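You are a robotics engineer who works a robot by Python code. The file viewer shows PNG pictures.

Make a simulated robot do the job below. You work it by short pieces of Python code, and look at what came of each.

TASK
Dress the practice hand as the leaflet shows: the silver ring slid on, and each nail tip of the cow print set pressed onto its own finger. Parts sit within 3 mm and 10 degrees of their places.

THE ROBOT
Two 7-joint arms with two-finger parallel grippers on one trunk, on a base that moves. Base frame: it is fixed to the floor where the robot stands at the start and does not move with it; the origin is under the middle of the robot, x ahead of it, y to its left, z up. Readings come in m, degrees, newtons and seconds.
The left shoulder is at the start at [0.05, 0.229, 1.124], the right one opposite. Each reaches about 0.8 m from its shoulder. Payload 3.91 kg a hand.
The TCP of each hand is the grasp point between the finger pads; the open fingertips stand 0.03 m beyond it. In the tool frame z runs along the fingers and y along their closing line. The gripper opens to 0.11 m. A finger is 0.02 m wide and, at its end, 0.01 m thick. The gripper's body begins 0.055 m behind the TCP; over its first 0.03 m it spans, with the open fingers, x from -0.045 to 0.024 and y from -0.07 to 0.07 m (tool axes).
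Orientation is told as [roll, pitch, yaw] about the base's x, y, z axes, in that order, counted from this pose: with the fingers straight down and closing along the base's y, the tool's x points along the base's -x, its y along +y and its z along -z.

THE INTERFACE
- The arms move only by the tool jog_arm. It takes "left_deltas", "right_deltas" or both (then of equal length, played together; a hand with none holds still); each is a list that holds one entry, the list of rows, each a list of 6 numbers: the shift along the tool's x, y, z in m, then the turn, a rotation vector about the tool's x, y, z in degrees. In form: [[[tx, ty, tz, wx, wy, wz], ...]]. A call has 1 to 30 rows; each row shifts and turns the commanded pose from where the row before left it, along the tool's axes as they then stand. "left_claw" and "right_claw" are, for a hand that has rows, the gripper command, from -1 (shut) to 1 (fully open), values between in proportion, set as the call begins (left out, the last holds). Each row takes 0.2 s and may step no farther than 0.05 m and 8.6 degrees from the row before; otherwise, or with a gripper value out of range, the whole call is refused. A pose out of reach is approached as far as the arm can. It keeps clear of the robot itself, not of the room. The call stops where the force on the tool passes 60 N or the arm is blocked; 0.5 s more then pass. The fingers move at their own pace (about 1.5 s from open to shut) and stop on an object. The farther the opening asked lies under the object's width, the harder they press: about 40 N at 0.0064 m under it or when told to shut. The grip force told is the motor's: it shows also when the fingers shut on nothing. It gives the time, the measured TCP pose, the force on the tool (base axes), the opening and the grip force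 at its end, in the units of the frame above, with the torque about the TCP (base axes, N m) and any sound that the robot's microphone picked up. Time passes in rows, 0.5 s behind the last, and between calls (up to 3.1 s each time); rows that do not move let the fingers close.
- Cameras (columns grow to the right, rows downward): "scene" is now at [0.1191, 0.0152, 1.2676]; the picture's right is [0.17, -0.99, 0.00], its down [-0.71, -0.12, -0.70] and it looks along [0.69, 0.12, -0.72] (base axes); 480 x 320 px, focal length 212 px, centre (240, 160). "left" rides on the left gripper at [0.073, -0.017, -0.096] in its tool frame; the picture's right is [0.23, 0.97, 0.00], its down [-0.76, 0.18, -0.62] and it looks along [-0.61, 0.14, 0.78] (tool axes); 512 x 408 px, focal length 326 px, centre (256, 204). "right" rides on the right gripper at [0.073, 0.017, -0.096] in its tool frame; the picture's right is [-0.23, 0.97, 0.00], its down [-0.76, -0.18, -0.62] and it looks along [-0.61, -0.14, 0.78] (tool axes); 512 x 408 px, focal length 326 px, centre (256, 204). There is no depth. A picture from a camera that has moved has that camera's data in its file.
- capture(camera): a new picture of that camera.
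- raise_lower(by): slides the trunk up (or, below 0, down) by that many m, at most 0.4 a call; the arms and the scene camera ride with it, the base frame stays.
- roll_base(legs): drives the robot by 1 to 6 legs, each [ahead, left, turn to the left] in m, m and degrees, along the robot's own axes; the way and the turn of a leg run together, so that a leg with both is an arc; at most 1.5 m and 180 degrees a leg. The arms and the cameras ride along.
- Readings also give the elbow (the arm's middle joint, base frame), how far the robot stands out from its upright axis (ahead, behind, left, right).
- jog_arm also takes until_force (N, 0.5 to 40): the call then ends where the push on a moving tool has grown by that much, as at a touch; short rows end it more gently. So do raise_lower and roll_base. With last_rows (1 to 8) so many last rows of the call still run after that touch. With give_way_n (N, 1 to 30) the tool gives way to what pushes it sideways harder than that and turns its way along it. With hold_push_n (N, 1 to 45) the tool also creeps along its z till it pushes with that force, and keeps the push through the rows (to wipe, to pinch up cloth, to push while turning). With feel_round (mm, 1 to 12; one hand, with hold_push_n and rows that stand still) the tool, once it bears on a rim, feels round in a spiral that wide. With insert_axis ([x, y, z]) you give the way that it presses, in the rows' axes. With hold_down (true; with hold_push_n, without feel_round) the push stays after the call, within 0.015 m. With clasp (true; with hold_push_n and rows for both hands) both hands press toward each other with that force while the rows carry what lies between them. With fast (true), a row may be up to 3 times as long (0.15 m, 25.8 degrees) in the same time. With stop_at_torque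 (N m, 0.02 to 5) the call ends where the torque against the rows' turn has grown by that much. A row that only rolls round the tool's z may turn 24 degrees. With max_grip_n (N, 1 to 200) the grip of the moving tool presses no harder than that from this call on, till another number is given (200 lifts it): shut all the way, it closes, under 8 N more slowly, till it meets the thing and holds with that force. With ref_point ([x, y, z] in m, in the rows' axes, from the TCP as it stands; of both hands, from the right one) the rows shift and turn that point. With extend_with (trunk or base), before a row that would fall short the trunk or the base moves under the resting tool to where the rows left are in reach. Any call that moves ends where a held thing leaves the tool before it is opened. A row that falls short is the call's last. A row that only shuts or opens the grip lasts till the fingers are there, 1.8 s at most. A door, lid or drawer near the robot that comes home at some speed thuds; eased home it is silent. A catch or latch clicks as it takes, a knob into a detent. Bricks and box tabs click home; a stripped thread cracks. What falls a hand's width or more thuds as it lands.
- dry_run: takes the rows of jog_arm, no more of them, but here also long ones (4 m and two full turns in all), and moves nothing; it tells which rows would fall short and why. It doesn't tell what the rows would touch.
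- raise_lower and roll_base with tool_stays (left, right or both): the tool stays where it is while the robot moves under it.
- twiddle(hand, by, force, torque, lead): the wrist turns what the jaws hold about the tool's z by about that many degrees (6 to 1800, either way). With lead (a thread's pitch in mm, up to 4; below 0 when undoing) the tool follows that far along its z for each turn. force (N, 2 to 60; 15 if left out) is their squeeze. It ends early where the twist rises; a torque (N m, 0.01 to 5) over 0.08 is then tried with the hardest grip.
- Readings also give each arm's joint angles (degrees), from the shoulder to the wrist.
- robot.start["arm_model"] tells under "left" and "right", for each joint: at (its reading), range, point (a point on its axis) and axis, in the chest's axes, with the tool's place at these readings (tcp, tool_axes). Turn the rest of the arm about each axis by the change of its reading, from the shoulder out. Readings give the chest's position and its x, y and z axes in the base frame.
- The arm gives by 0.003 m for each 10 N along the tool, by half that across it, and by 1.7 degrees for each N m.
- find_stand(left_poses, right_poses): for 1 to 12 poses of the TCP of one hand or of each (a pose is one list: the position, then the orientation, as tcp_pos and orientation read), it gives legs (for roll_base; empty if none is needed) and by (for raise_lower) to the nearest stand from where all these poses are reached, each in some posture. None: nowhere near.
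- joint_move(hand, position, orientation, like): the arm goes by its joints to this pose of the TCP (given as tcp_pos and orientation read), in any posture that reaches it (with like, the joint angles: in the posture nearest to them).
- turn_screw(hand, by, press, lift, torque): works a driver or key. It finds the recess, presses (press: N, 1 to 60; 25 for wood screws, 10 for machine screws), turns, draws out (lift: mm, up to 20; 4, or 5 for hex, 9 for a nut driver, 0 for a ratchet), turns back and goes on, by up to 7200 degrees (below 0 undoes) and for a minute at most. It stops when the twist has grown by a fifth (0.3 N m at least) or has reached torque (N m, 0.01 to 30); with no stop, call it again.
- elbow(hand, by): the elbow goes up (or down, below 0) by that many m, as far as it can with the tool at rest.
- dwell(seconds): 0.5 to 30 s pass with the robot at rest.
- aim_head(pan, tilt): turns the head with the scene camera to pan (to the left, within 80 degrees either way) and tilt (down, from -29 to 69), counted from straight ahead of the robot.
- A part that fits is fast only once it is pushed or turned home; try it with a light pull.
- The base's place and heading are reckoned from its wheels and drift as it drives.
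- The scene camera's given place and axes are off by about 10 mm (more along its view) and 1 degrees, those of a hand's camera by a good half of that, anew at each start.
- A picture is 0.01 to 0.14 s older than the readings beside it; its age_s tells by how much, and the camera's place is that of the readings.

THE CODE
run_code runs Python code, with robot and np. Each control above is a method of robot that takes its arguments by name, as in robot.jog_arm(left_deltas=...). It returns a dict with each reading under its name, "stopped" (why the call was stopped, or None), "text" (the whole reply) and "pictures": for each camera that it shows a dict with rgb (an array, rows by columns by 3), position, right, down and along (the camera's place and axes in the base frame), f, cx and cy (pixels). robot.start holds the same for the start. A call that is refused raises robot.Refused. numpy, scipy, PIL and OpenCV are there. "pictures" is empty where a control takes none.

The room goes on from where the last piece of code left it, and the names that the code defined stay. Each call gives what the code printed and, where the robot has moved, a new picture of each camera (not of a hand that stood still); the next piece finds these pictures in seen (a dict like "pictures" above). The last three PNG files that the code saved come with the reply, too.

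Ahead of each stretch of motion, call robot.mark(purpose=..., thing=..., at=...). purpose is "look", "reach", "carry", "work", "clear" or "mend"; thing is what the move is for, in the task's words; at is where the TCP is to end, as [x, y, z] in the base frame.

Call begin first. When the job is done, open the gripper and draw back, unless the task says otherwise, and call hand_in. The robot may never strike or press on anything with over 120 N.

Request:
begin()

```text
The code runs in /workdir/runs/start0.
time: 0.0
left_tcp_pos: [0.4227, 0.2735, 1.134]
left_orientation: [0.0, -0.1, 0.2]
left_contact_force: [0.1, 0.5, -0.2]
left_ft_torque: [0.01, 0.0, 0.0]
left_opening: 0.1101
left_gripper_force: 0.1
left_joint angles: [-32.1, 132.3, 49.1, 99.5, 125.6, -91.6, 38.7]
left_elbow: [0.18, 0.4483, 1.3022]
right_tcp_pos: [0.3259, -0.1335, 1.113]
right_orientation: [0.1, -0.1, 0.1]
right_contact_force: [0.3, -0.6, -0.2]
right_ft_torque: [-0.01, 0.01, 0.01]
right_opening: 0.1099
right_gripper_force: 0.0
right_joint angles: [98.3, 37.2, -61.8, 119.3, -66.2, 114.7, -90.9]
right_elbow: [0.3017, -0.4013, 1.1703]
trunk travel left (down, up): [-0.344, 0.159]
robot x, y, heading: [-0.0028, 0.0037, -0.1]
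stands out: [0.47, 0.295, 0.522, 0.472]
chest position: [0.0009, 0.0002, 1.1243]
chest axes: [[1.0, 0.0, 0.0], [0.0, 1.0, 0.0], [0.0, 0.0, 1.0]]
head pan, tilt: [9.6, 45.9]
at 0 s; pictures: scene, right, left
```

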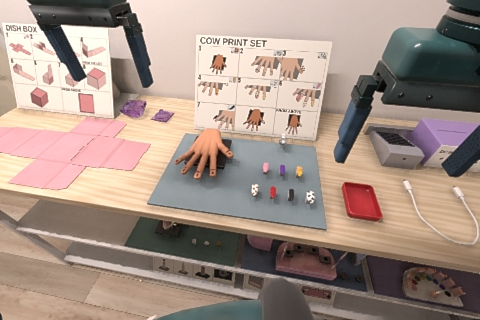

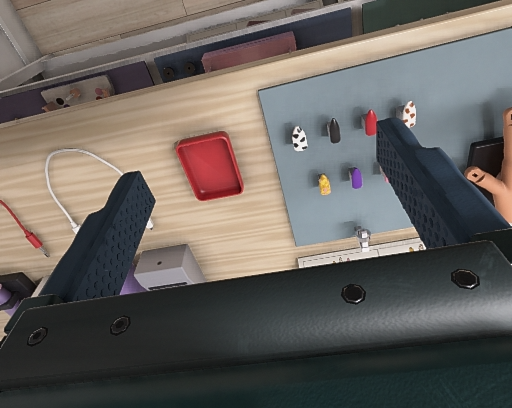

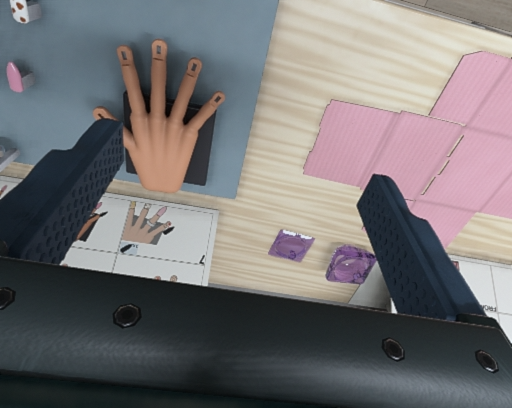

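```python
from PIL import Image
import cv2
print(robot.start.keys())
for k,p in robot.start['pictures'].items():
    print(k,{a:(b if a!='rgb' else b.shape) for a,b in p.items()})
def crop(p,box,s,name):
    im=Image.fromarray(p['rgb'] if isinstance(p,dict) else p).crop(box)
    im=im.resize((int(im.width*s),int(im.height*s)),Image.LANCZOS); im.save(name)
P0=robot.start['pictures']
crop(P0['scene'],(185,25,345,150),7,'a.png')
crop(P0['scene'],(150,115,340,235),6,'b.png')
print(robot.start['arm_model'])
```

```text
dict_keys(['stopped', 'text', 'time', 'left_tcp_pos', 'left_orientation', 'left_contact_force', 'left_ft_torque', 'left_opening', 'left_gripper_force', 'left_joint angles', 'left_elbow', 'right_tcp_pos', 'right_orientation', 'right_contact_force', 'right_ft_torque', 'right_opening', 'right_gripper_force', 'right_joint angles', 'right_elbow', 'trunk travel left (down, up)', 'robot x, y, heading', 'stands out', 'chest position', 'chest axes', 'head pan, tilt', 'pictures', 'arm_model'])
scene {'position': array([0.1191, 0.0152, 1.2676]), 'right': array([ 0.1673, -0.9859,  0.    ]), 'down': array([-0.7082, -0.1202, -0.6957]), 'along': array([ 0.6859,  0.1164, -0.7183]), 'f': 211.8, 'cx': 240.0, 'cy': 160.0, 'age_s': 0.023, 'rgb': (320, 480, 3)}
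right {'position': array([ 0.254 , -0.1159,  1.2105]), 'right': array([0.2275, 0.9738, 0.0017]), 'down': array([ 0.7618, -0.1792,  0.6225]), 'along': array([ 0.6066, -0.1403, -0.7826]), 'f': 326.3, 'cx': 256.0, 'cy': 204.0, 'age_s': 0.041, 'rgb': (408, 512, 3)}
left {'position': array([0.351 , 0.257 , 1.2296]), 'right': array([-2.295e-01,  9.733e-01,  2.000e-04]), 'down': array([0.7604, 0.1791, 0.6243]), 'along': array([ 0.6076,  0.1434, -0.7812]), 'f': 326.3, 'cx': 256.0, 'cy': 204.0, 'age_s': 0.03, 'rgb': (408, 512, 3)}
{'left': {'at': [-32.11, 132.33, 49.06, 99.5, 125.64, -91.6, 38.7], 'range': [[-66.0, 170.0], [-23.0, 147.0], [-147.0, 147.0], [2.0, 144.0], [-164.0, 164.0], [-115.0, 115.0], [-172.0, 172.0]], 'point': [[0.05, 0.1646, 0.0], [0.05, 0.229, 0.0], [0.0833, 0.2978, 0.053], [0.178, 0.448, 0.1793], [0.2629, 0.401, 0.1937], [0.4222, 0.2738, 0.1996], [0.4223, 0.2738, 0.1446]], 'axis': [[0.0, -1.0, 0.0], [0.847, 0.0, -0.5316], [-0.358, -0.7393, -0.5704], [0.3823, 0.4413, -0.8119], [-0.7811, 0.6237, -0.0288], [-0.624, -0.7815, -0.0008], [-0.0011, -0.0002, 1.0]], 'slides': [False, False, False, False, False, False, False], 'tcp': [0.4224, 0.2738, 0.0096], 'tool_axes': [[-1.0, -0.0016, -0.0011], [-0.0016, 1.0, 0.0002], [0.0011, 0.0002, -1.0]]}, 'right': {'at': [98.27, 37.21, -61.78, 119.32, -66.19, 114.7, -90.92], 'range': [[-66.0, 170.0], [-23.0, 147.0], [-147.0, 147.0], [2.0, 144.0], [-164.0, 164.0], [-115.0, 115.0], [-172.0, 172.0]], 'point': [[0.05, -0.1646, 0.0], [0.05, -0.229, 0.0], [0.1233, -0.2852, 0.0107], [0.3035, -0.4025, 0.0464], [0.3231, -0.319, 0.0939], [0.3261, -0.1337, 0.1794], [0.3261, -0.1337, 0.1244]], 'axis': [[0.0, -1.0, 0.0], [0.1439, 0.0, -0.9896], [0.7881, -0.6048, 0.1146], [-0.4098, -0.3766, 0.8308], [0.0146, 0.908, 0.4187], [-0.9999, 0.0161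, 0.0001], [0.0, 0.001, -1.0]], 'slides': [False, False, False, False, False, False, False], 'tcp': [0.3261, -0.1335, -0.0106], 'tool_axes': [[-1.0, 0.0001, 0.0], [0.0001, 1.0, 0.001], [0.0, 0.001, -1.0]]}}
at 0 s; pictures: a.png, b.png
```

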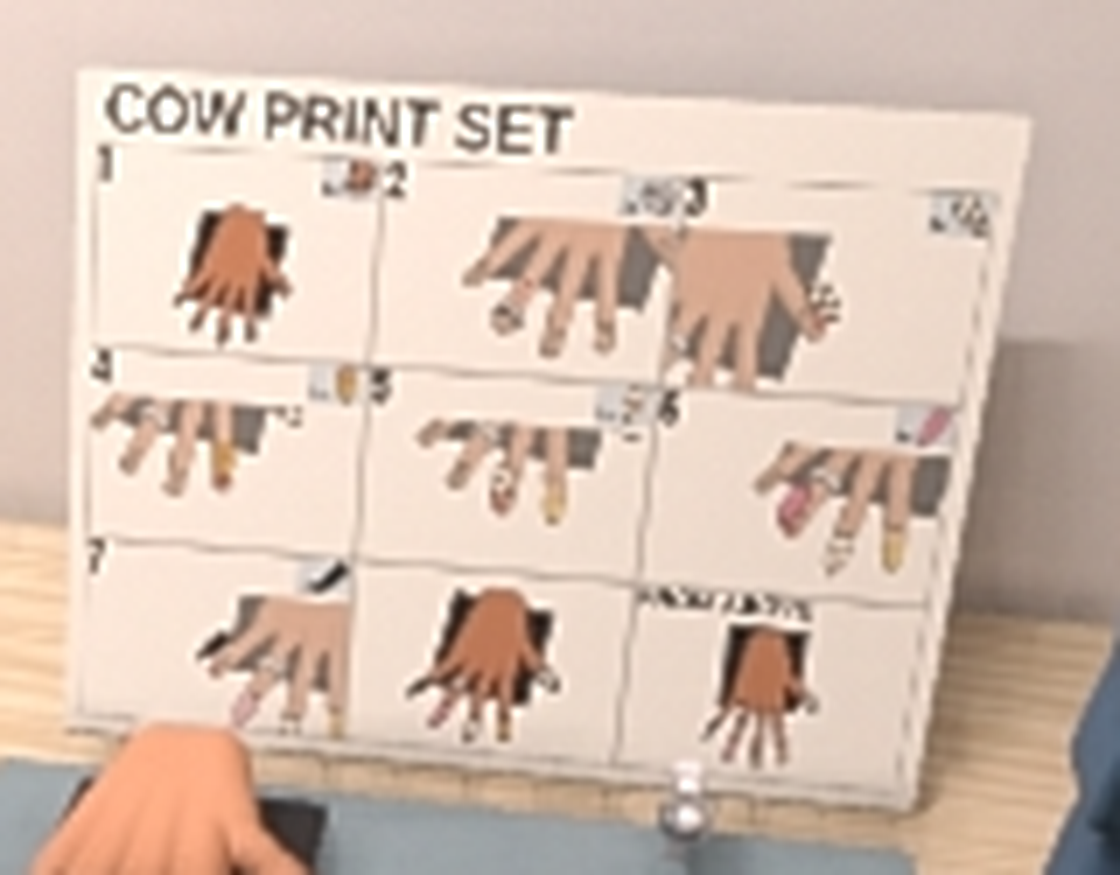

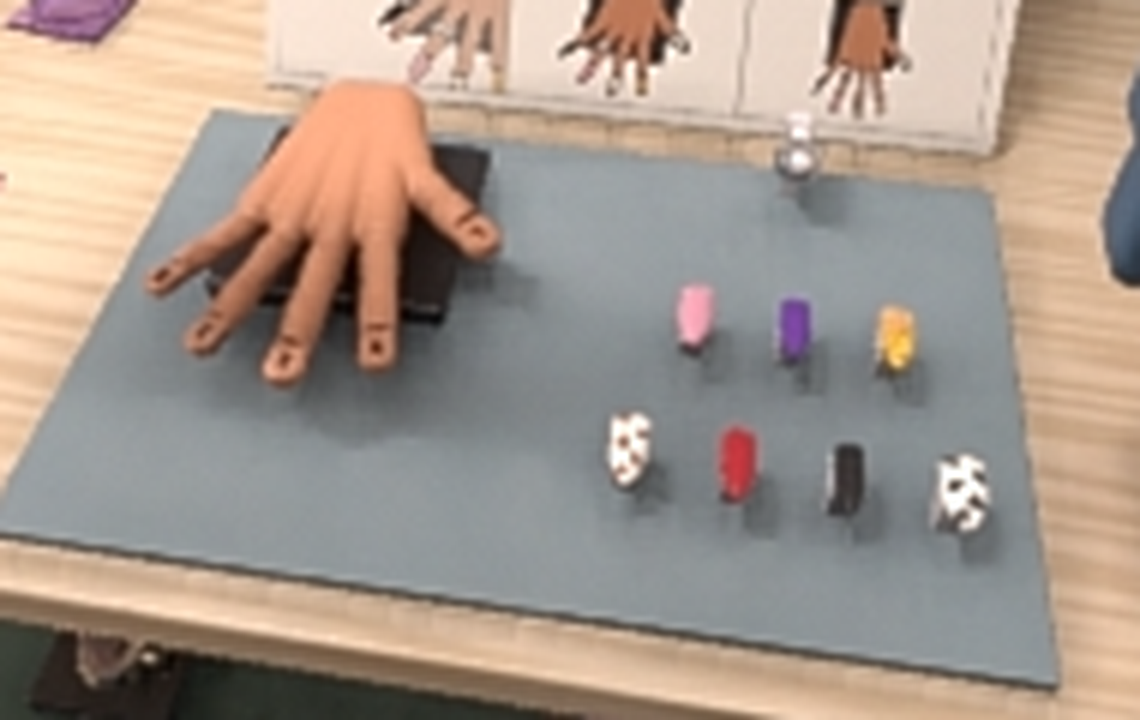

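```python
def cap(cam,n=4):
    ims=[];p=None
    for i in range(n):
        r=robot.capture(camera=cam); p=r['pictures'][cam]; ims.append(p['rgb'].astype(float))
    p=dict(p); p['rgb']=np.clip(np.mean(ims,0),0,255).astype(np.uint8); return p
S0=cap('scene',8);R0=cap('right',8);L0=cap('left',8)
crop(R0,(270,80,450,280),6,'a.png')
crop(L0,(0,0,260,290),4,'b.png')
crop(S0,(185,25,345,150),7,'c.png')
```

```text
at 0 s; pictures: a.png, b.png, c.png
```

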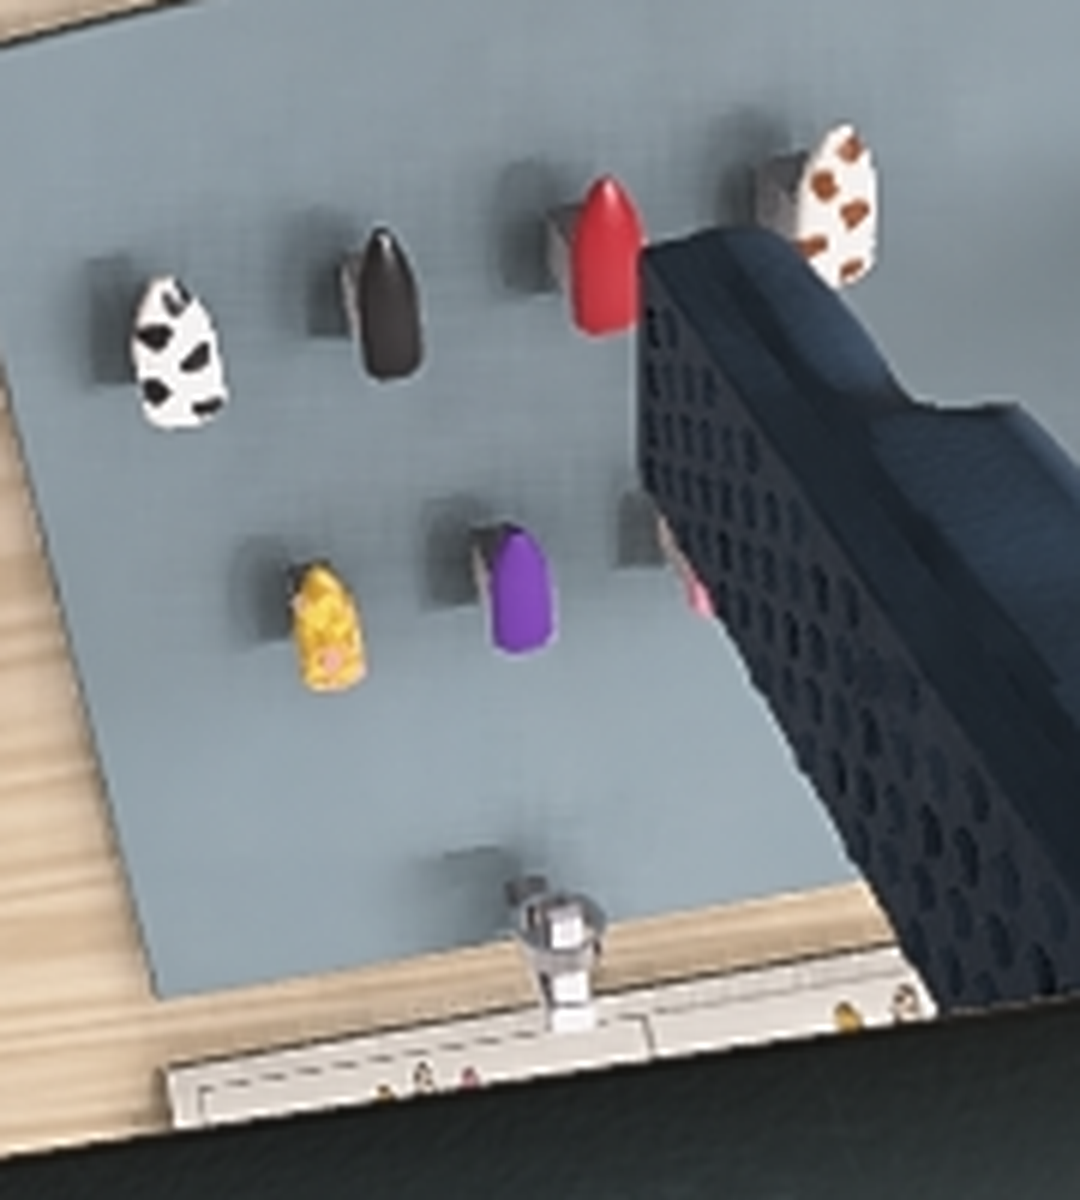

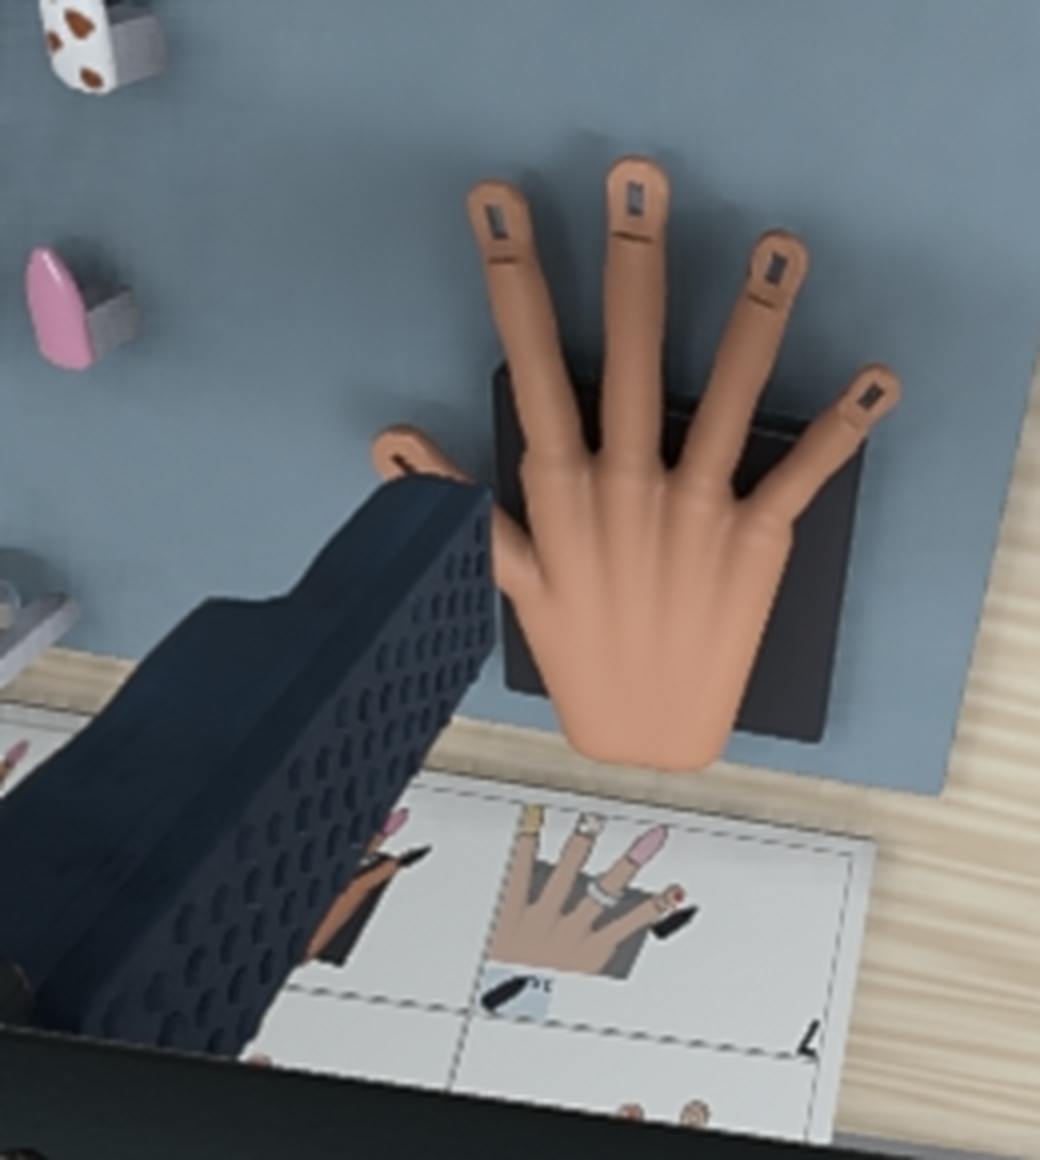

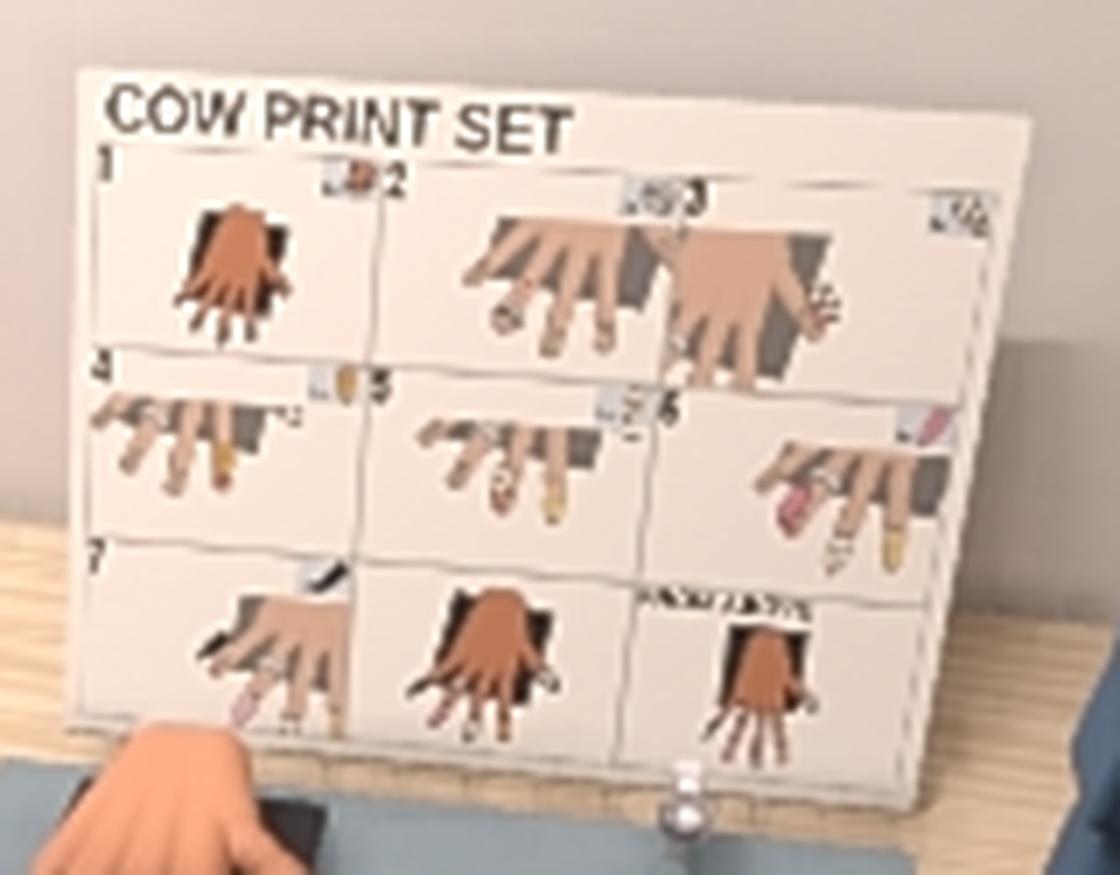

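```python
np.set_printoptions(precision=4,suppress=True,linewidth=150)
def ray(p,u,v):
    d=np.array(p['along'])+np.array(p['right'])*(u-p['cx'])/p['f']+np.array(p['down'])*(v-p['cy'])/p['f']
    return np.array(p['position']),d/np.linalg.norm(d)
def proj(p,X):
    d=np.array(X)-p['position']; z=d@p['along']
    return np.stack([p['cx']+p['f']*(d@p['right'])/z,p['cy']+p['f']*(d@p['down'])/z],-1)
def tri(obs):
    A=np.zeros((3,3));b=np.zeros(3)
    for p,u,v in obs:
        o,d=ray(p,u,v);M=np.eye(3)-np.outer(d,d);A+=M;b+=M@o
    X=np.linalg.solve(A,b)
    return X,[tuple(np.round(proj(p,X)-[u,v],1)) for p,u,v in obs]
def onz(p,u,v,z):
    o,d=ray(p,u,v);return o+d*(z-o[2])/d[2]
pts={'idx':[(S0,212.8,172.8),(L0,124.25,55)],'mid':[(S0,197.5,175),(L0,158.75,49.5)],'ring':[(S0,184,170.7),(L0,194.25,67)],'pinky':[(S0,177.2,161),(L0,218,99.25)],
'thumb':[(S0,229.7,153.7),(L0,101,116),(R0,474,176)],'matFL':[(S0,185.5,133.3),(L0,235.25,198.75)],'matFR':[(S0,315.3,146.7),(R0,296.7,246.2)],'matNR':[(S0,326.2,229.2),(R0,258.5,89.5)],
'cowB':[(S0,310.7,197.2),(R0,300,139)],'black':[(S0,291.3,195),(R0,334.7,131)],'red':[(S0,273,192.3),(R0,371,123)],'cowBr':[(S0,254.8,190),(R0,409.5,114),(L0,19,9)],'yel':[(S0,299.3,171.3),(R0,324.7,185)],'pur':[(S0,282.3,169.8),(R0,356.7,178.5)],'pink':[(S0,265.8,167.5),(L0,15,77)],'gem':[(S0,283.3,136),(R0,365,245)]}
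for k,o in pts.items(): print(k,*tri(o))
crop(R0,(335,205,395,265),16,'a.png')
crop(R0,(440,90,512,230),8,'b.png')
crop(S0,(268,125,298,155),30,'c.png')
```

```text
idx [0.4718 0.1428 0.8457] [(np.float64(1.9), np.float64(-2.1)), (np.float64(4.7), np.float64(-4.8))]
mid [0.4572 0.1796 0.8463] [(np.float64(2.1), np.float64(-2.0)), (np.float64(5.0), np.float64(-5.0))]
ring [0.4664 0.2194 0.8456] [(np.float64(2.3), np.float64(-2.0)), (np.float64(5.2), np.float64(-5.0))]
pinky [0.4972 0.2509 0.8453] [(np.float64(2.1), np.float64(-1.8)), (np.float64(4.7), np.float64(-4.4))]
thumb [0.5527 0.1135 0.8457] [(np.float64(1.9), np.float64(-2.5)), (np.float64(3.9), np.float64(-2.9)), (np.float64(0.3), np.float64(-2.5))]
matFL [0.6805 0.304  0.792 ] [(np.float64(1.3), np.float64(-1.6)), (np.float64(2.9), np.float64(-3.2))]
matFR [ 0.6773 -0.1421  0.798 ] [(np.float64(-0.3), np.float64(-1.7)), (np.float64(-1.5), np.float64(-2.8))]
matNR [ 0.3967 -0.15    0.7757] [(np.float64(-1.7), np.float64(-2.4)), (np.float64(-3.6), np.float64(-3.3))]
cowB [ 0.4584 -0.1078  0.8159] [(np.float64(-1.2), np.float64(-2.6)), (np.float64(-3.4), np.float64(-4.1))]
black [ 0.4617 -0.0606  0.8087] [(np.float64(-1.0), np.float64(-2.3)), (np.float64(-3.0), np.float64(-3.8))]
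red [ 0.4614 -0.0133  0.8092] [(np.float64(-0.8), np.float64(-2.1)), (np.float64(-2.7), np.float64(-3.5))]
cowBr [0.4547 0.0295 0.826 ] [(np.float64(1.4), np.float64(-3.8)), (np.float64(-2.1), np.float64(-1.3)), (np.float64(5.5), np.float64(-6.8))]
yel [ 0.541  -0.0823  0.8167] [(np.float64(-0.6), np.float64(-1.9)), (np.float64(-2.2), np.float64(-3.2))]
pur [ 0.5434 -0.0353  0.8119] [(np.float64(-0.5), np.float64(-2.0)), (np.float64(-2.2), np.float64(-3.4))]
pink [0.5353 0.007  0.8231] [(np.float64(1.4), np.float64(-2.1)), (np.float64(4.2), np.float64(-4.3))]
gem [ 0.6581 -0.032   0.8409] [(np.float64(-0.1), np.float64(-1.0)), (np.float64(-1.0), np.float64(-1.8))]
at 0 s; pictures: a.png, b.png, c.png
```

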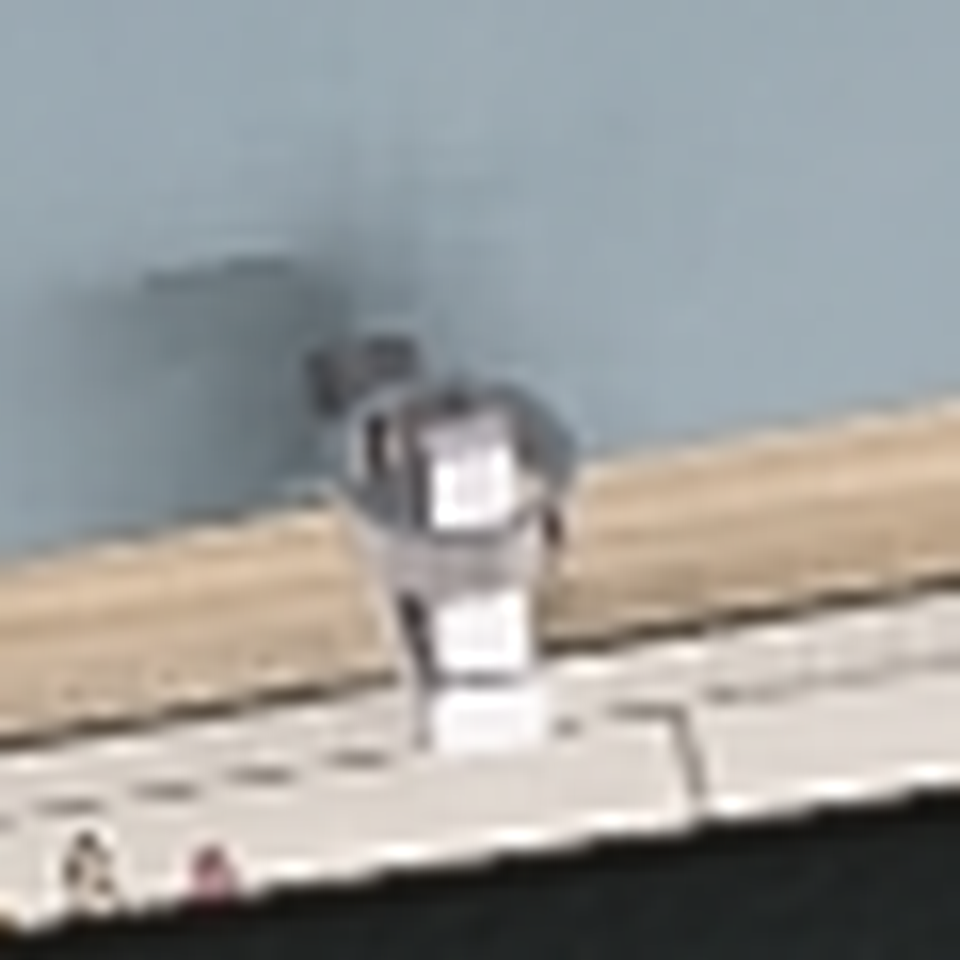

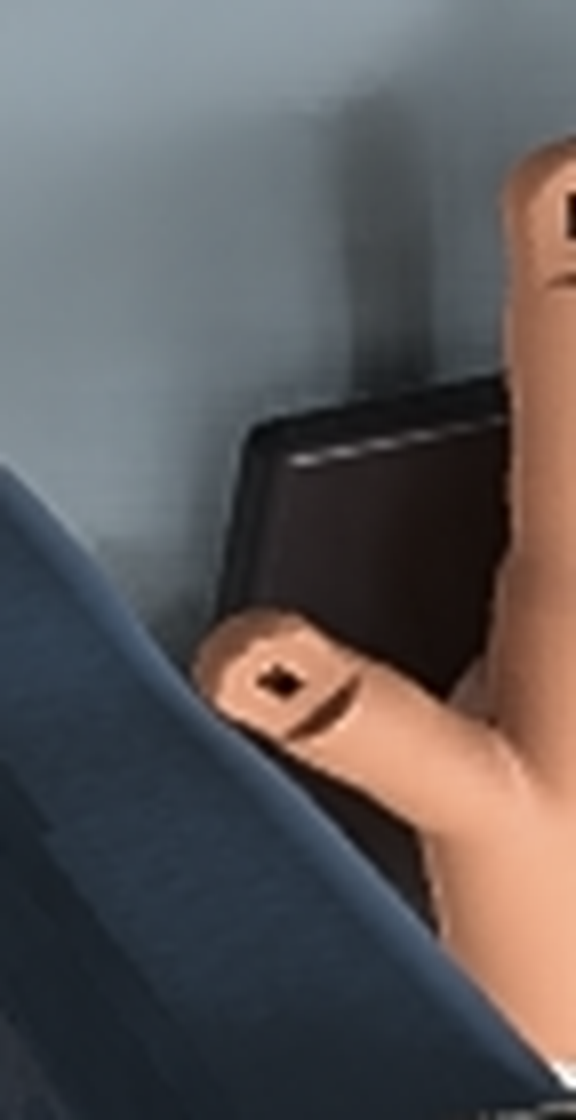

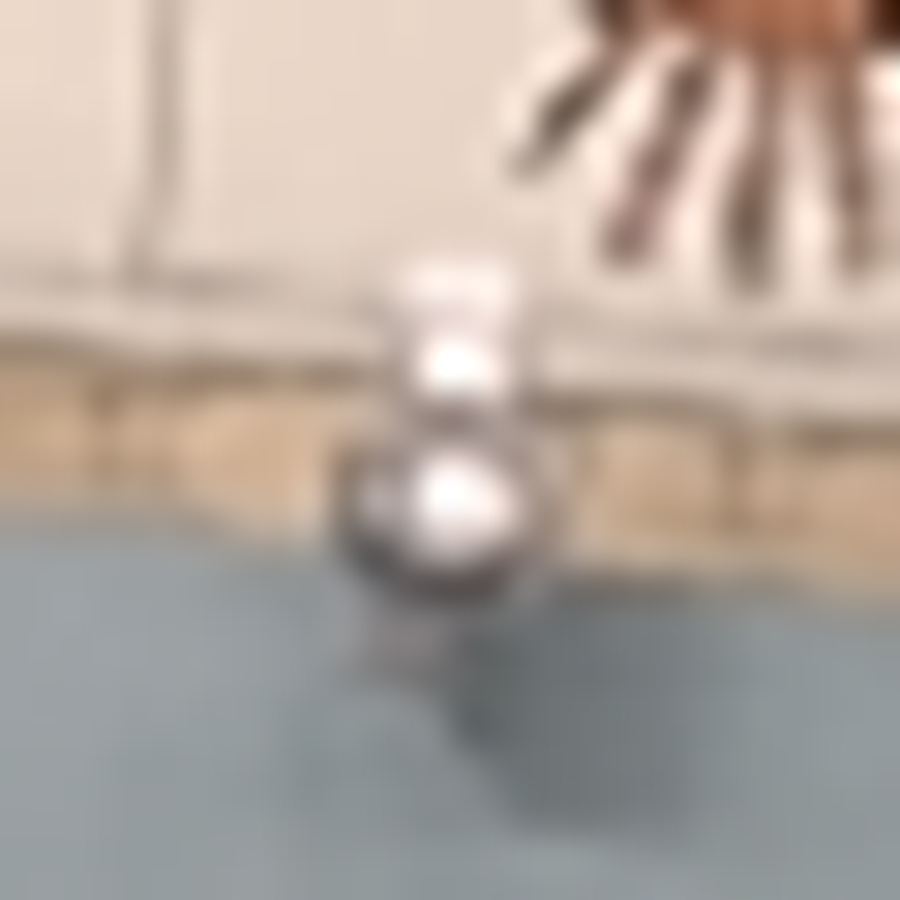

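```python
from scipy.spatial.transform import Rotation as Ro, Slerp
from scipy.optimize import least_squares
RZ=np.diag([-1.,1,-1])
def Rof(o): return Ro.from_euler('xyz',o,degrees=True).as_matrix()@RZ
def eul(R): return Ro.from_matrix(R@RZ).as_euler('xyz',degrees=True)
last=robot.capture(camera='left')
print(last['text']); print(last.keys())
st=robot.start
print(st['left_tcp_pos'],st['left_orientation'])
def camR(p): return np.stack([p['right'],p['down'],p['along']],1)
Rt=Rof(st['left_orientation']); print(Rt.T@camR(L0), Rt.T@(L0['position']-st['left_tcp_pos']))
def rows_from(poses,p0,R0_):
    rows=[];p,R=np.array(p0),R0_
    for q,Q in poses:
        rows.append(list(map(float,np.r_[R.T@(q-p),Ro.from_matrix(R.T@Q).as_rotvec(degrees=True)])));p,R=q,Q
    return rows
for n,(u,v) in {'tbl1':(240,229),'tbl2':(100,209),'tbl3':(400,258),'leafBL':(194.5,129),'leafBR':(315.5,140.5)}.items(): print(n,onz(S0,u,v,0.79))
for n,(u,v) in {'leafBL':(218.7,209.7),'matFL':(235.25,198.75)}.items(): print(n,onz(L0,u,v,0.79))
tests=[([0.63,-0.03,0.86],[0,-25,0]),([0.45,0.22,0.86],[0,-25,-17]),([0.52,0.2,0.86],[0,-25,-17]),([0.46,-0.11,0.9],[0,0,0]),([0.46,-0.11,0.84],[0,0,0]),([0.55,0.11,0.87],[0,0,40]),([0.545,-0.083,0.84],[0,0,0]),([0.47,0.14,0.87],[0,0,15]),([0.5,0.25,0.87],[0,0,-35])]
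r=robot.dry_run(left_deltas=[rows_from([(np.array(a),Rof(b)) for a,b in tests],st['left_tcp_pos'],Rt)])
print(r['text'])
print(robot.find_stand(left_poses=[a+b for a,b in tests])['text'])
```

```text
taken
dict_keys(['stopped', 'text', 'taken', 'pictures'])
[0.4227, 0.2735, 1.134] [0.0, -0.1, 0.2]
[[ 0.2261 -0.7621 -0.6067]
 [ 0.9741  0.1764  0.1413]
 [-0.0006 -0.623   0.7823]] [ 0.0716 -0.0162 -0.0957]
tbl1 [0.3492 0.0542 0.79  ]
tbl2 [0.3426 0.4173 0.79  ]
tbl3 [ 0.3416 -0.2989  0.79  ]
leafBL [0.7029 0.2831 0.79  ]
leafBR [ 0.7109 -0.1483  0.79  ]
leafBL [0.7203 0.2771 0.79  ]
matFL [0.6899 0.3007 0.79  ]
left hand would fall short: row 1, 2, 4, 5, 6, 7, 8, 9 (row 1: joint 1, 2 at its end (1 is at the shoulder); short by 0.26 m and 13.0 degrees; another posture of the arm reaches the last pose; with extend_with the robot looks for a place from which the rows are in reach)
legs: [[0.0, -0.075, 0.0], [0.0, 0.0, -15.0]]
by: 0.0
at 0 s; pictures: scene
```

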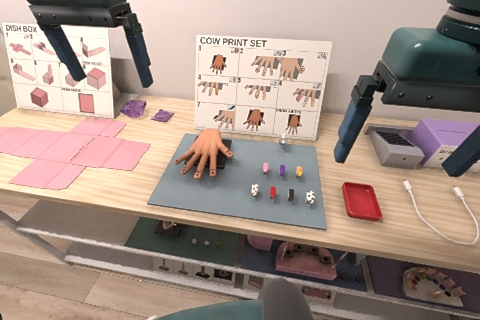

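```python
AM=st['arm_model']
def fk(h,q):
    m=AM[h];R=np.eye(3);t=np.zeros(3);ps=[]
    for i in range(7):
        p=np.array(m['point'][i]);a=np.array(m['axis'][i]);a=a/np.linalg.norm(a)
        ps.append(R@p+t)
        Ri=Ro.from_rotvec(a*np.radians(q[i]-m['at'][i])).as_matrix()
        t=t+R@(p-Ri@p);R=R@Ri
    return R@np.array(m['tcp'])+t,R@np.array(m['tool_axes']).T,ps
def ik(h,p,R,q0,chest):
    rg=np.array(AM[h]['range']);mid=rg.mean(1);hw=(rg[:,1]-rg[:,0])/2
    def f(q):
        a,B,_=fk(h,q)
        return np.r_[(a+chest-p)*1000,Ro.from_matrix(B.T@R).as_rotvec(degrees=True)*3,((q-mid)/hw)**4*1.0,(q-q0)*0.002]
    s=least_squares(f,np.clip(q0,rg[:,0]+.1,rg[:,1]-.1),bounds=(rg[:,0],rg[:,1]))
    return s.x,np.linalg.norm(s.fun[:3]),np.linalg.norm(s.fun[3:6])/3
for h,chest in [('right',[0,0,1.124]),('right',[0,0.2,1.124]),('right',[0,0.27,1.124]),('right',[0,0.27,1.05])]:
    q=np.array(AM[h]['at']);print(h,chest)
    for a,b in tests:
        q,e1,e2=ik(h,np.array(a),Rof(b),q,np.array(chest));print(a,b,q.round(0),round(e1,1),round(e2,1),(fk(h,q)[2][3]+chest).round(2))
print(robot.find_stand(right_poses=[a+b for a,b in tests])['text'])
r=robot.dry_run(right_deltas=[rows_from([(np.array(a),Rof(b)) for a,b in tests],st['right_tcp_pos'],Rof(st['right_orientation']))])
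print(r['text'])
r=robot.dry_run(right_deltas=[rows_from([(np.array(a)-[0,0.24,0],Rof(b)) for a,b in tests],st['right_tcp_pos'],Rof(st['right_orientation']))])
print(r['text'])
```

```text
right [0, 0, 1.124]
[0.63, -0.03, 0.86] [0, -25, 0] [  85.    8. -100.   61. -111.   64. -120.] 0.0 0.0 [ 0.36 -0.25  1.09]
[0.45, 0.22, 0.86] [0, -25, -17] [  74.  -23.  -90.   61. -131.   87.  -79.] 16.9 6.2 [ 0.32 -0.09  1.05]
[0.52, 0.2, 0.86] [0, -25, -17] [  76.  -23.  -90.   49. -128.   80.  -89.] 16.9 6.1 [ 0.32 -0.09  1.06]
[0.46, -0.11, 0.9] [0, 0, 0] [  94.   31. -101.   99.  -88.   81. -113.] 0.0 0.0 [ 0.32 -0.37  1.14]
[0.46, -0.11, 0.84] [0, 0, 0] [  85.   31. -101.   96.  -96.   77. -113.] 0.0 0.0 [ 0.33 -0.37  1.1 ]
[0.55, 0.11, 0.87] [0, 0, 40] [  84.  -21.  -95.   26.  -90.   83. -172.] 1.9 0.8 [ 0.33 -0.1   1.09]
[0.545, -0.083, 0.84] [0, 0, 0] [  84.   18.  -99.   69.  -91.   78. -128.] 0.0 0.0 [ 0.35 -0.3   1.09]
[0.47, 0.14, 0.87] [0, 0, 15] [  85.  -15.  -96.   54.  -92.   83. -126.] 0.0 0.0 [ 0.34 -0.13  1.09]
[0.5, 0.25, 0.87] [0, 0, -35] [ 81. -23. -90.  43. -99.  73. -78.] 38.3 13.5 [ 0.32 -0.09  1.08]
right [0, 0.2, 1.124]
[0.63, -0.03, 0.86] [0, -25, 0] [  84.   37.  -98.   75. -109.   59. -134.] 0.0 0.0 [ 0.31 -0.2   1.1 ]
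[0.45, 0.22, 0.86] [0, -25, -17] [  92.    6. -109.   97. -114.   81.  -66.] 0.0 0.0 [ 0.36 -0.04  1.13]
[0.52, 0.2, 0.86] [0, -25, -17] [  89.    8. -106.   85. -115.   77.  -79.] 0.0 0.0 [ 0.36 -0.05  1.12]
[0.46, -0.11, 0.9] [0, 0, 0] [  91.   60.  -98.  101.  -91.   83. -139.] 0.0 0.0 [ 0.22 -0.29  1.13]
[0.46, -0.11, 0.84] [0, 0, 0] [  82.   59.  -96.   99.  -96.   78. -140.] 0.0 0.0 [ 0.22 -0.28  1.1 ]
[0.55, 0.11, 0.87] [0, 0, 40] [  88.   19.  -98.   70.  -89.   81. -169.] 0.0 0.0 [ 0.35 -0.11  1.11]
[0.545, -0.083, 0.84] [0, 0, 0] [  83.   43.  -97.   76.  -92.   78. -147.] 0.0 0.0 [ 0.29 -0.23  1.09]
[0.47, 0.14, 0.87] [0, 0, 15] [  90.   22. -101.   91.  -90.   79. -126.] 0.0 0.0 [ 0.34 -0.13  1.12]
[0.5, 0.25, 0.87] [0, 0, -35] [ 88.   0. -99.  66. -88.  81. -79.] 0.0 0.0 [ 0.36 -0.01  1.11]
right [0, 0.27, 1.124]
[0.63, -0.03, 0.86] [0, -25, 0] [  84.   44.  -97.   73. -106.   57. -144.] 0.0 0.0 [ 0.29 -0.16  1.1 ]
[0.45, 0.22, 0.86] [0, -25, -17] [  92.   19. -109.  108. -118.   80.  -68.] 0.0 0.0 [ 0.35 -0.04  1.13]
[0.52, 0.2, 0.86] [0, -25, -17] [  90.   20. -106.   95. -118.   76.  -82.] 0.0 0.0 [ 0.35 -0.05  1.12]
[0.46, -0.11, 0.9] [0, 0, 0] [  90.   67.  -96.   96.  -91.   84. -151.] 0.0 0.0 [ 0.19 -0.24  1.12]
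[0.46, -0.11, 0.84] [0, 0, 0] [  80.   66.  -94.   94.  -95.   77. -151.] 0.0 0.0 [ 0.19 -0.23  1.1 ]
[0.55, 0.11, 0.87] [0, 0, 40] [  88.   29.  -99.   76.  -90.   80. -172.] 1.5 1.0 [ 0.33 -0.09  1.11]
[0.545, -0.083, 0.84] [0, 0, 0] [  82.   49.  -95.   71.  -91.   78. -157.] 0.0 0.0 [ 0.27 -0.18  1.09]
[0.47, 0.14, 0.87] [0, 0, 15] [  89.   34. -101.   96.  -92.   79. -132.] 0.0 0.0 [ 0.32 -0.11  1.12]
[0.5, 0.25, 0.87] [0, 0, -35] [  89.   13. -101.   78.  -89.   79.  -80.] 0.0 0.0 [ 0.36 -0.01  1.12]
right [0, 0.27, 1.05]
[0.63, -0.03, 0.86] [0, -25, 0] [  91.   45.  -95.   76. -102.   65. -146.] 0.0 0.0 [ 0.28 -0.17  1.05]
[0.45, 0.22, 0.86] [0, -25, -17] [ 104.   19. -108.  110. -106.   81.  -70.] 0.0 0.0 [ 0.34 -0.04  1.12]
[0.52, 0.2, 0.86] [0, -25, -17] [ 100.   21. -105.   97. -108.   79.  -84.] 0.0 0.0 [ 0.34 -0.05  1.1 ]
[0.46, -0.11, 0.9] [0, 0, 0] [ 104.   67. -101.   96.  -84.   92. -151.] 0.0 0.0 [ 0.19 -0.24  1.08]
[0.46, -0.11, 0.84] [0, 0, 0] [  93.   67.  -97.   96.  -90.   85. -151.] 0.0 0.0 [ 0.19 -0.24  1.05]
[0.55, 0.11, 0.87] [0, 0, 40] [  91.   30.  -90.   77.  -90.   91. -172.] 1.4 0.9 [ 0.33 -0.1   1.05]
[0.545, -0.083, 0.84] [0, 0, 0] [  92.   50.  -97.   74.  -87.   85. -156.] 0.0 0.0 [ 0.26 -0.18  1.06]
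[0.47, 0.14, 0.87] [0, 0, 15] [ 100.   34. -101.   98.  -82.   83. -132.] 0.0 0.0 [ 0.31 -0.12  1.09]
[0.5, 0.25, 0.87] [0, 0, -35] [ 100.   13. -102.   79.  -79.   82.  -81.] 0.0 0.0 [ 0.35 -0.01  1.1 ]
legs: [[0.0, 0.075, 0.0], [0.0, 0.0, 30.0]]
by: 0.0
right hand would fall short: row 2, 3, 9 (row 2: joint 2 at its end (1 is at the shoulder); short by 0.05 m and 2.0 degrees; no clear posture reaches the last pose from here; it does with the base 0.071 m ahead and 0.071 to the left; with extend_with the robot looks for a place from which the rows are in reach)
every row is in reach
at 0 s; pictures: scene
```

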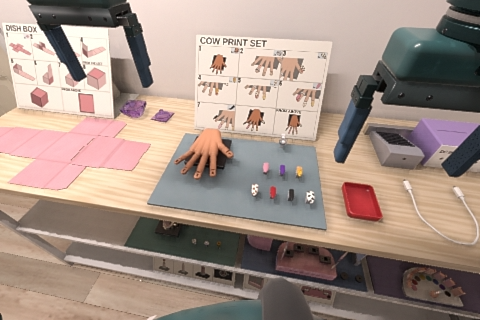

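```python
r=robot.dry_run(right_deltas=[rows_from([(np.array(a)-[0,0.18,0],Rof(b)) for a,b in tests],st['right_tcp_pos'],Rof(st['right_orientation']))])
print(r['text'])
if 'every row' in r['text']:
    robot.mark(purpose='reach',thing='silver ring',at=[0.326,0.0465,1.113])
    last=robot.roll_base(legs=[[0,0.18,0]]);print(last['text'])
    S1=cap('scene',6);R1=cap('right',6);L1=cap('left',6)
    crop(R1,(0,0,512,300),3,'a.png')
    crop(S1,(240,25,440,165),6,'b.png')
```

```text
every row is in reach
time: 2.1
left_tcp_pos: [0.4233, 0.4551, 1.1345]
left_orientation: [-0.1, -0.2, -0.1]
left_contact_force: [0.5, 0.3, -0.4]
left_ft_torque: [-0.02, 0.01, 0.02]
left_opening: 0.1101
left_gripper_force: 0.0
left_joint angles: [-32.1, 132.3, 49.1, 99.5, 125.6, -91.6, 38.7]
left_elbow: [0.178, 0.6298, 1.3037]
right_tcp_pos: [0.3258, 0.0478, 1.1136]
right_orientation: [0.0, 0.0, -0.3]
right_contact_force: [-0.4, 0.6, -0.7]
right_ft_torque: [-0.01, 0.02, -0.03]
right_opening: 0.1099
right_gripper_force: 0.1
right_joint angles: [98.3, 37.2, -61.8, 119.3, -66.2, 114.7, -90.9]
right_elbow: [0.3027, -0.2185, 1.1678]
trunk travel left (down, up): [-0.344, 0.159]
robot x, y, heading: [-0.0031, 0.1803, -0.3]
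stands out: [0.47, 0.295, 0.523, 0.47]
chest position: [-0.0004, 0.1844, 1.1239]
chest axes: [[1.0, -0.0045, 0.0], [0.0045, 1.0, -0.0011], [0.0, 0.0011, 1.0]]
head pan, tilt: [9.6, 45.9]
at 2 s; pictures: scene, right, left, a.png, b.png
```

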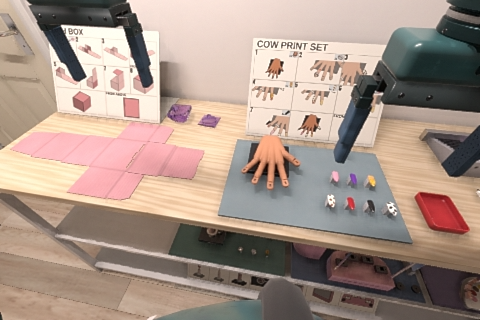

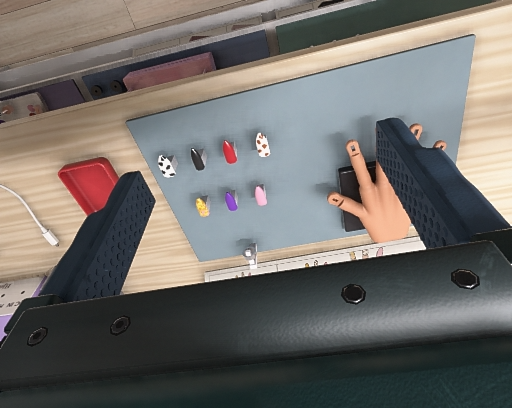

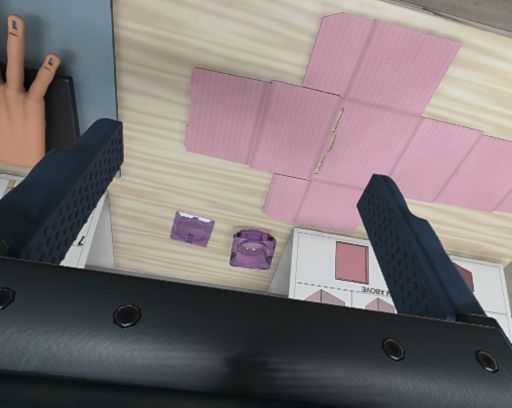

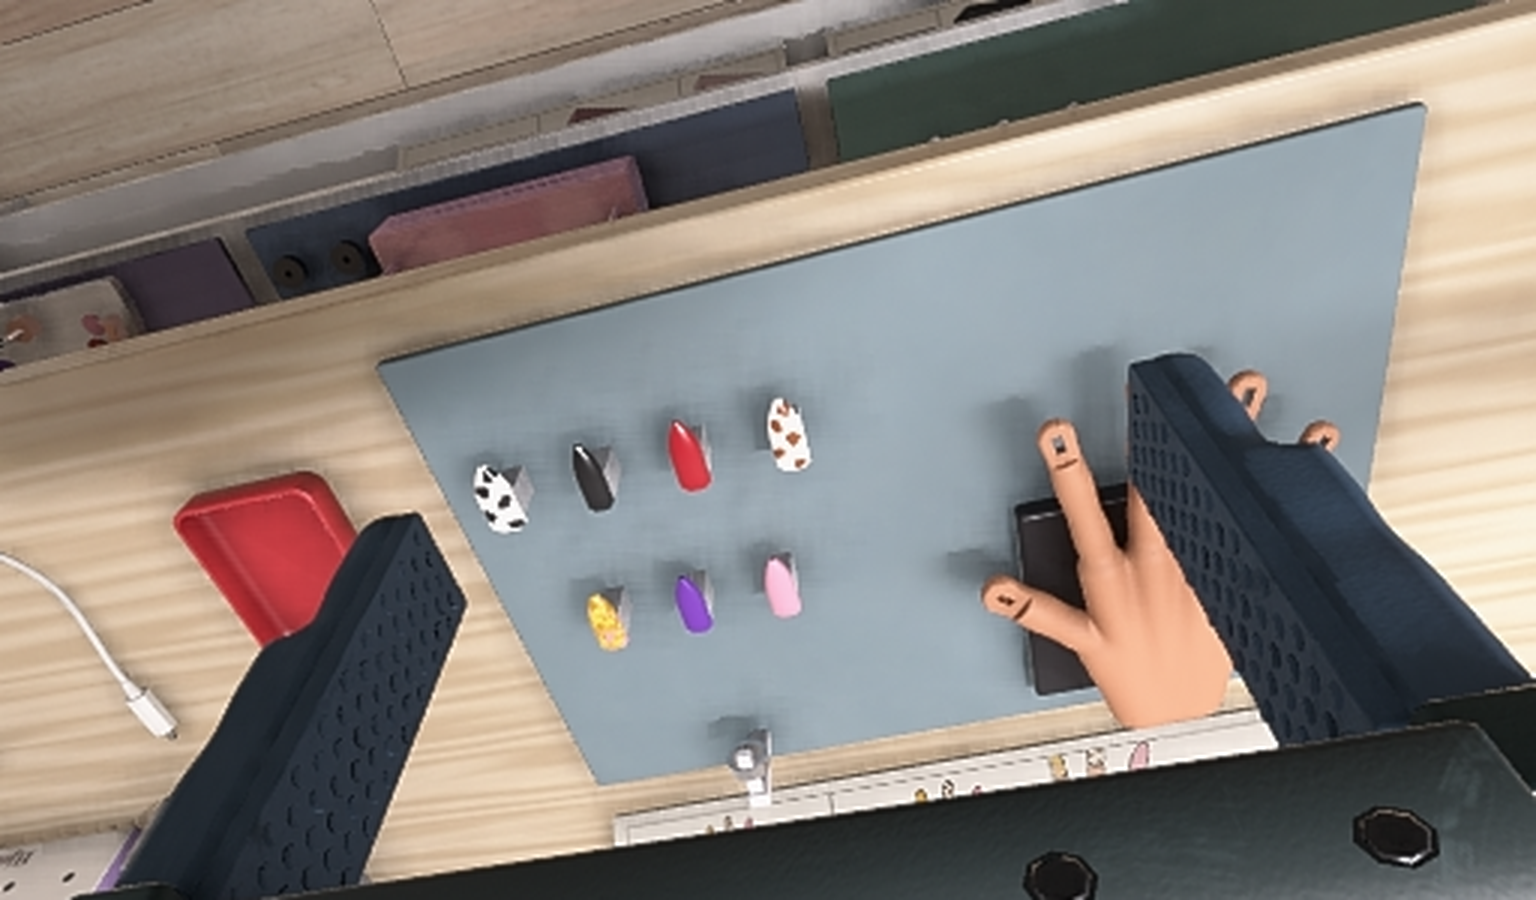

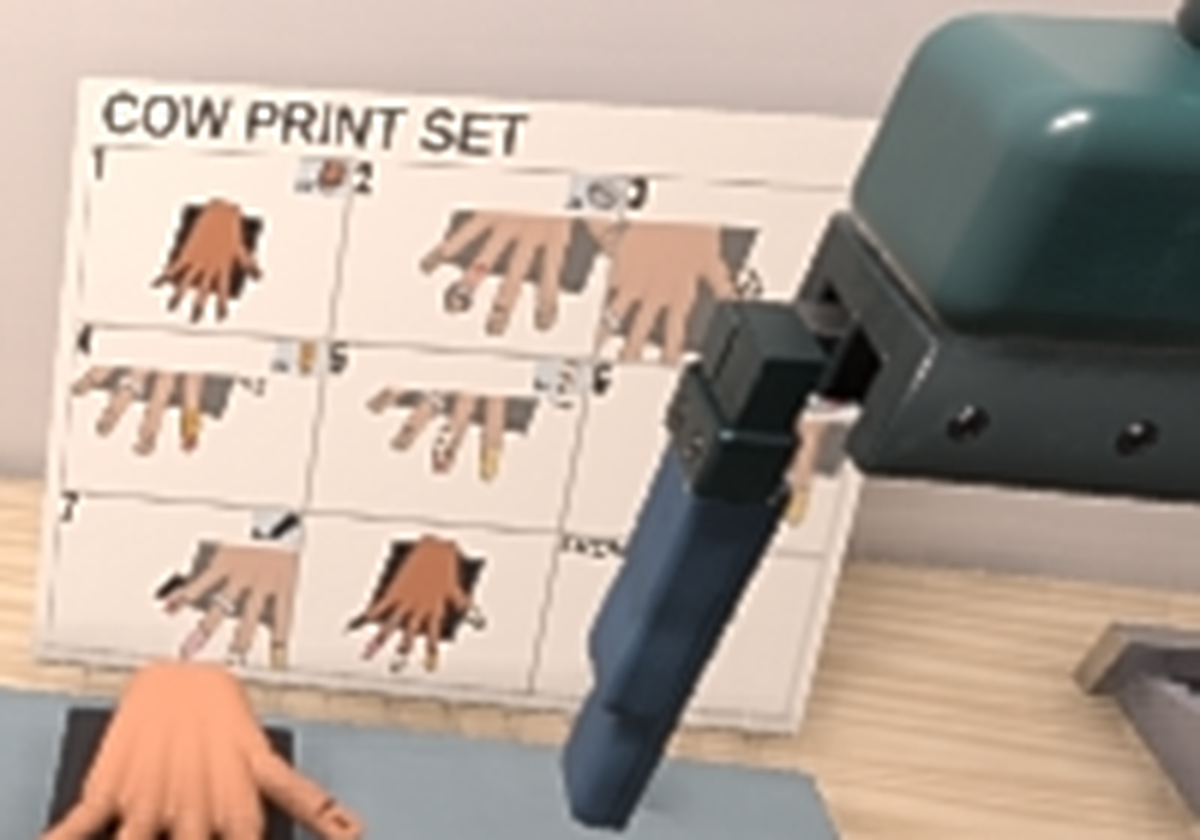

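```python
pts={'matFR':[(296.7,246.2),(199.7,261.7)],'matNR':[(258.5,89.5),(126.3,122)],'cowB':[(300,139),(166.7,166.3)],'black':[(334.7,131),(197.7,159.3)],'red':[(371,123),(229.7,152)],'cowBr':[(409.5,114),(263,145)],'yel':[(324.7,185),(202.5,207.5)],'pur':[(356.7,178.5),(231.5,201.5)],'thumb':[(474.8,175.2),(335.3,199.7)],'leafBR':[(297.5,258.3),(205,271.7)],'pegtop':[(364.4,235),(248,252.5)],'posttop':[(365.3,250),(253.3,266.7)]}
for k,(a,b) in pts.items(): print(k,*tri([(R0,*a),(R1,*b)]))
print('ring',tri([(L0,194.25,67),(L1,15.5,25.5),(R1,416.3,132.3)]))
print('pinky',tri([(L0,218,99.25),(L1,52,62.5),(R1,440.3,146.3)]))
print('idx',tri([(L0,124.25,55),(R1,353,148)]))
print('leafTL',tri([(S0,196,35),(S1,253.3,38)]),tri([(S0,194.5,129),(S1,245.3,136)]))
crop(R1,(220,225,280,285),16,'a.png')
for p,r in [(R0,st),(R1,last)]:
    Rt=Rof(r['right_orientation']); print(Rt.T@camR(p), Rt.T@(p['position']-r['right_tcp_pos']))
print(seen['right']['position'],R1['position'],last['pictures'].keys(), last['pictures']['right']['position'] if last['pictures'] else None)
```

```text
matFR [ 0.6692 -0.1397  0.8113] [(np.float64(-0.1), np.float64(-0.8)), (np.float64(0.1), np.float64(0.8))]
matNR [ 0.3916 -0.1442  0.8052] [(np.float64(-0.1), np.float64(-0.3)), (np.float64(0.2), np.float64(0.4))]
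cowB [ 0.4518 -0.1049  0.8379] [(np.float64(-0.2), np.float64(-1.2)), (np.float64(0.3), np.float64(1.2))]
black [ 0.4516 -0.0614  0.8367] [(np.float64(-0.2), np.float64(-1.1)), (np.float64(0.3), np.float64(1.1))]
red [ 0.4511 -0.0173  0.8365] [(np.float64(-0.1), np.float64(-1.2)), (np.float64(0.3), np.float64(1.2))]
cowBr [0.4495 0.0273 0.8384] [(np.float64(-0.1), np.float64(-0.7)), (np.float64(0.2), np.float64(0.7))]
yel [ 0.5296 -0.0818  0.8384] [(np.float64(-0.2), np.float64(-1.0)), (np.float64(0.2), np.float64(1.0))]
pur [ 0.53   -0.0377  0.8367] [(np.float64(-0.2), np.float64(-1.0)), (np.float64(0.2), np.float64(1.0))]
thumb [0.5449 0.1071 0.8568] [(np.float64(-0.2), np.float64(-1.0)), (np.float64(0.2), np.float64(0.9))]
leafBR [ 0.707  -0.1435  0.8042] [(np.float64(-0.2), np.float64(-1.2)), (np.float64(0.2), np.float64(1.2))]
pegtop [ 0.619  -0.0352  0.8578] [(np.float64(-0.3), np.float64(-1.4)), (np.float64(0.2), np.float64(1.4))]
posttop [ 0.6521 -0.0347  0.8585] [(np.float64(-0.2), np.float64(-1.1)), (np.float64(0.2), np.float64(1.0))]
ring (array([0.472 , 0.2127, 0.8476]), [(np.float64(-1.5), np.float64(-0.8)), (np.float64(1.7), np.float64(-0.8)), (np.float64(0.7), np.float64(1.4))])
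pinky (array([0.502 , 0.2441, 0.846 ]), [(np.float64(-1.6), np.float64(-1.6)), (np.float64(2.3), np.float64(-1.5)), (np.float64(0.7), np.float64(2.8))])
idx (array([0.4783, 0.1372, 0.8421]), [(np.float64(0.6), np.float64(-0.8)), (np.float64(-0.3), np.float64(0.9))])
leafTL (array([0.8262, 0.2745, 1.0642]), [(np.float64(-0.0), np.float64(-0.0)), (np.float64(-0.0), np.float64(0.0))]) (array([0.676 , 0.2716, 0.8087]), [(np.float64(-0.1), np.float64(0.7)), (np.float64(0.1), np.float64(-0.7))])
[[-0.2292 -0.7626 -0.605 ]
 [ 0.9734 -0.1794 -0.1427]
 [ 0.0004 -0.6215  0.7834]] [ 0.0717  0.0179 -0.0976]
[[-0.2274 -0.762  -0.6065]
 [ 0.9738 -0.1775 -0.1421]
 [ 0.0007 -0.6228  0.7824]] [ 0.0735  0.0171 -0.0959]
[0.2524 0.0653 1.2095] [0.2524 0.0653 1.2095] dict_keys([]) None
at 2 s; pictures: a.png
```

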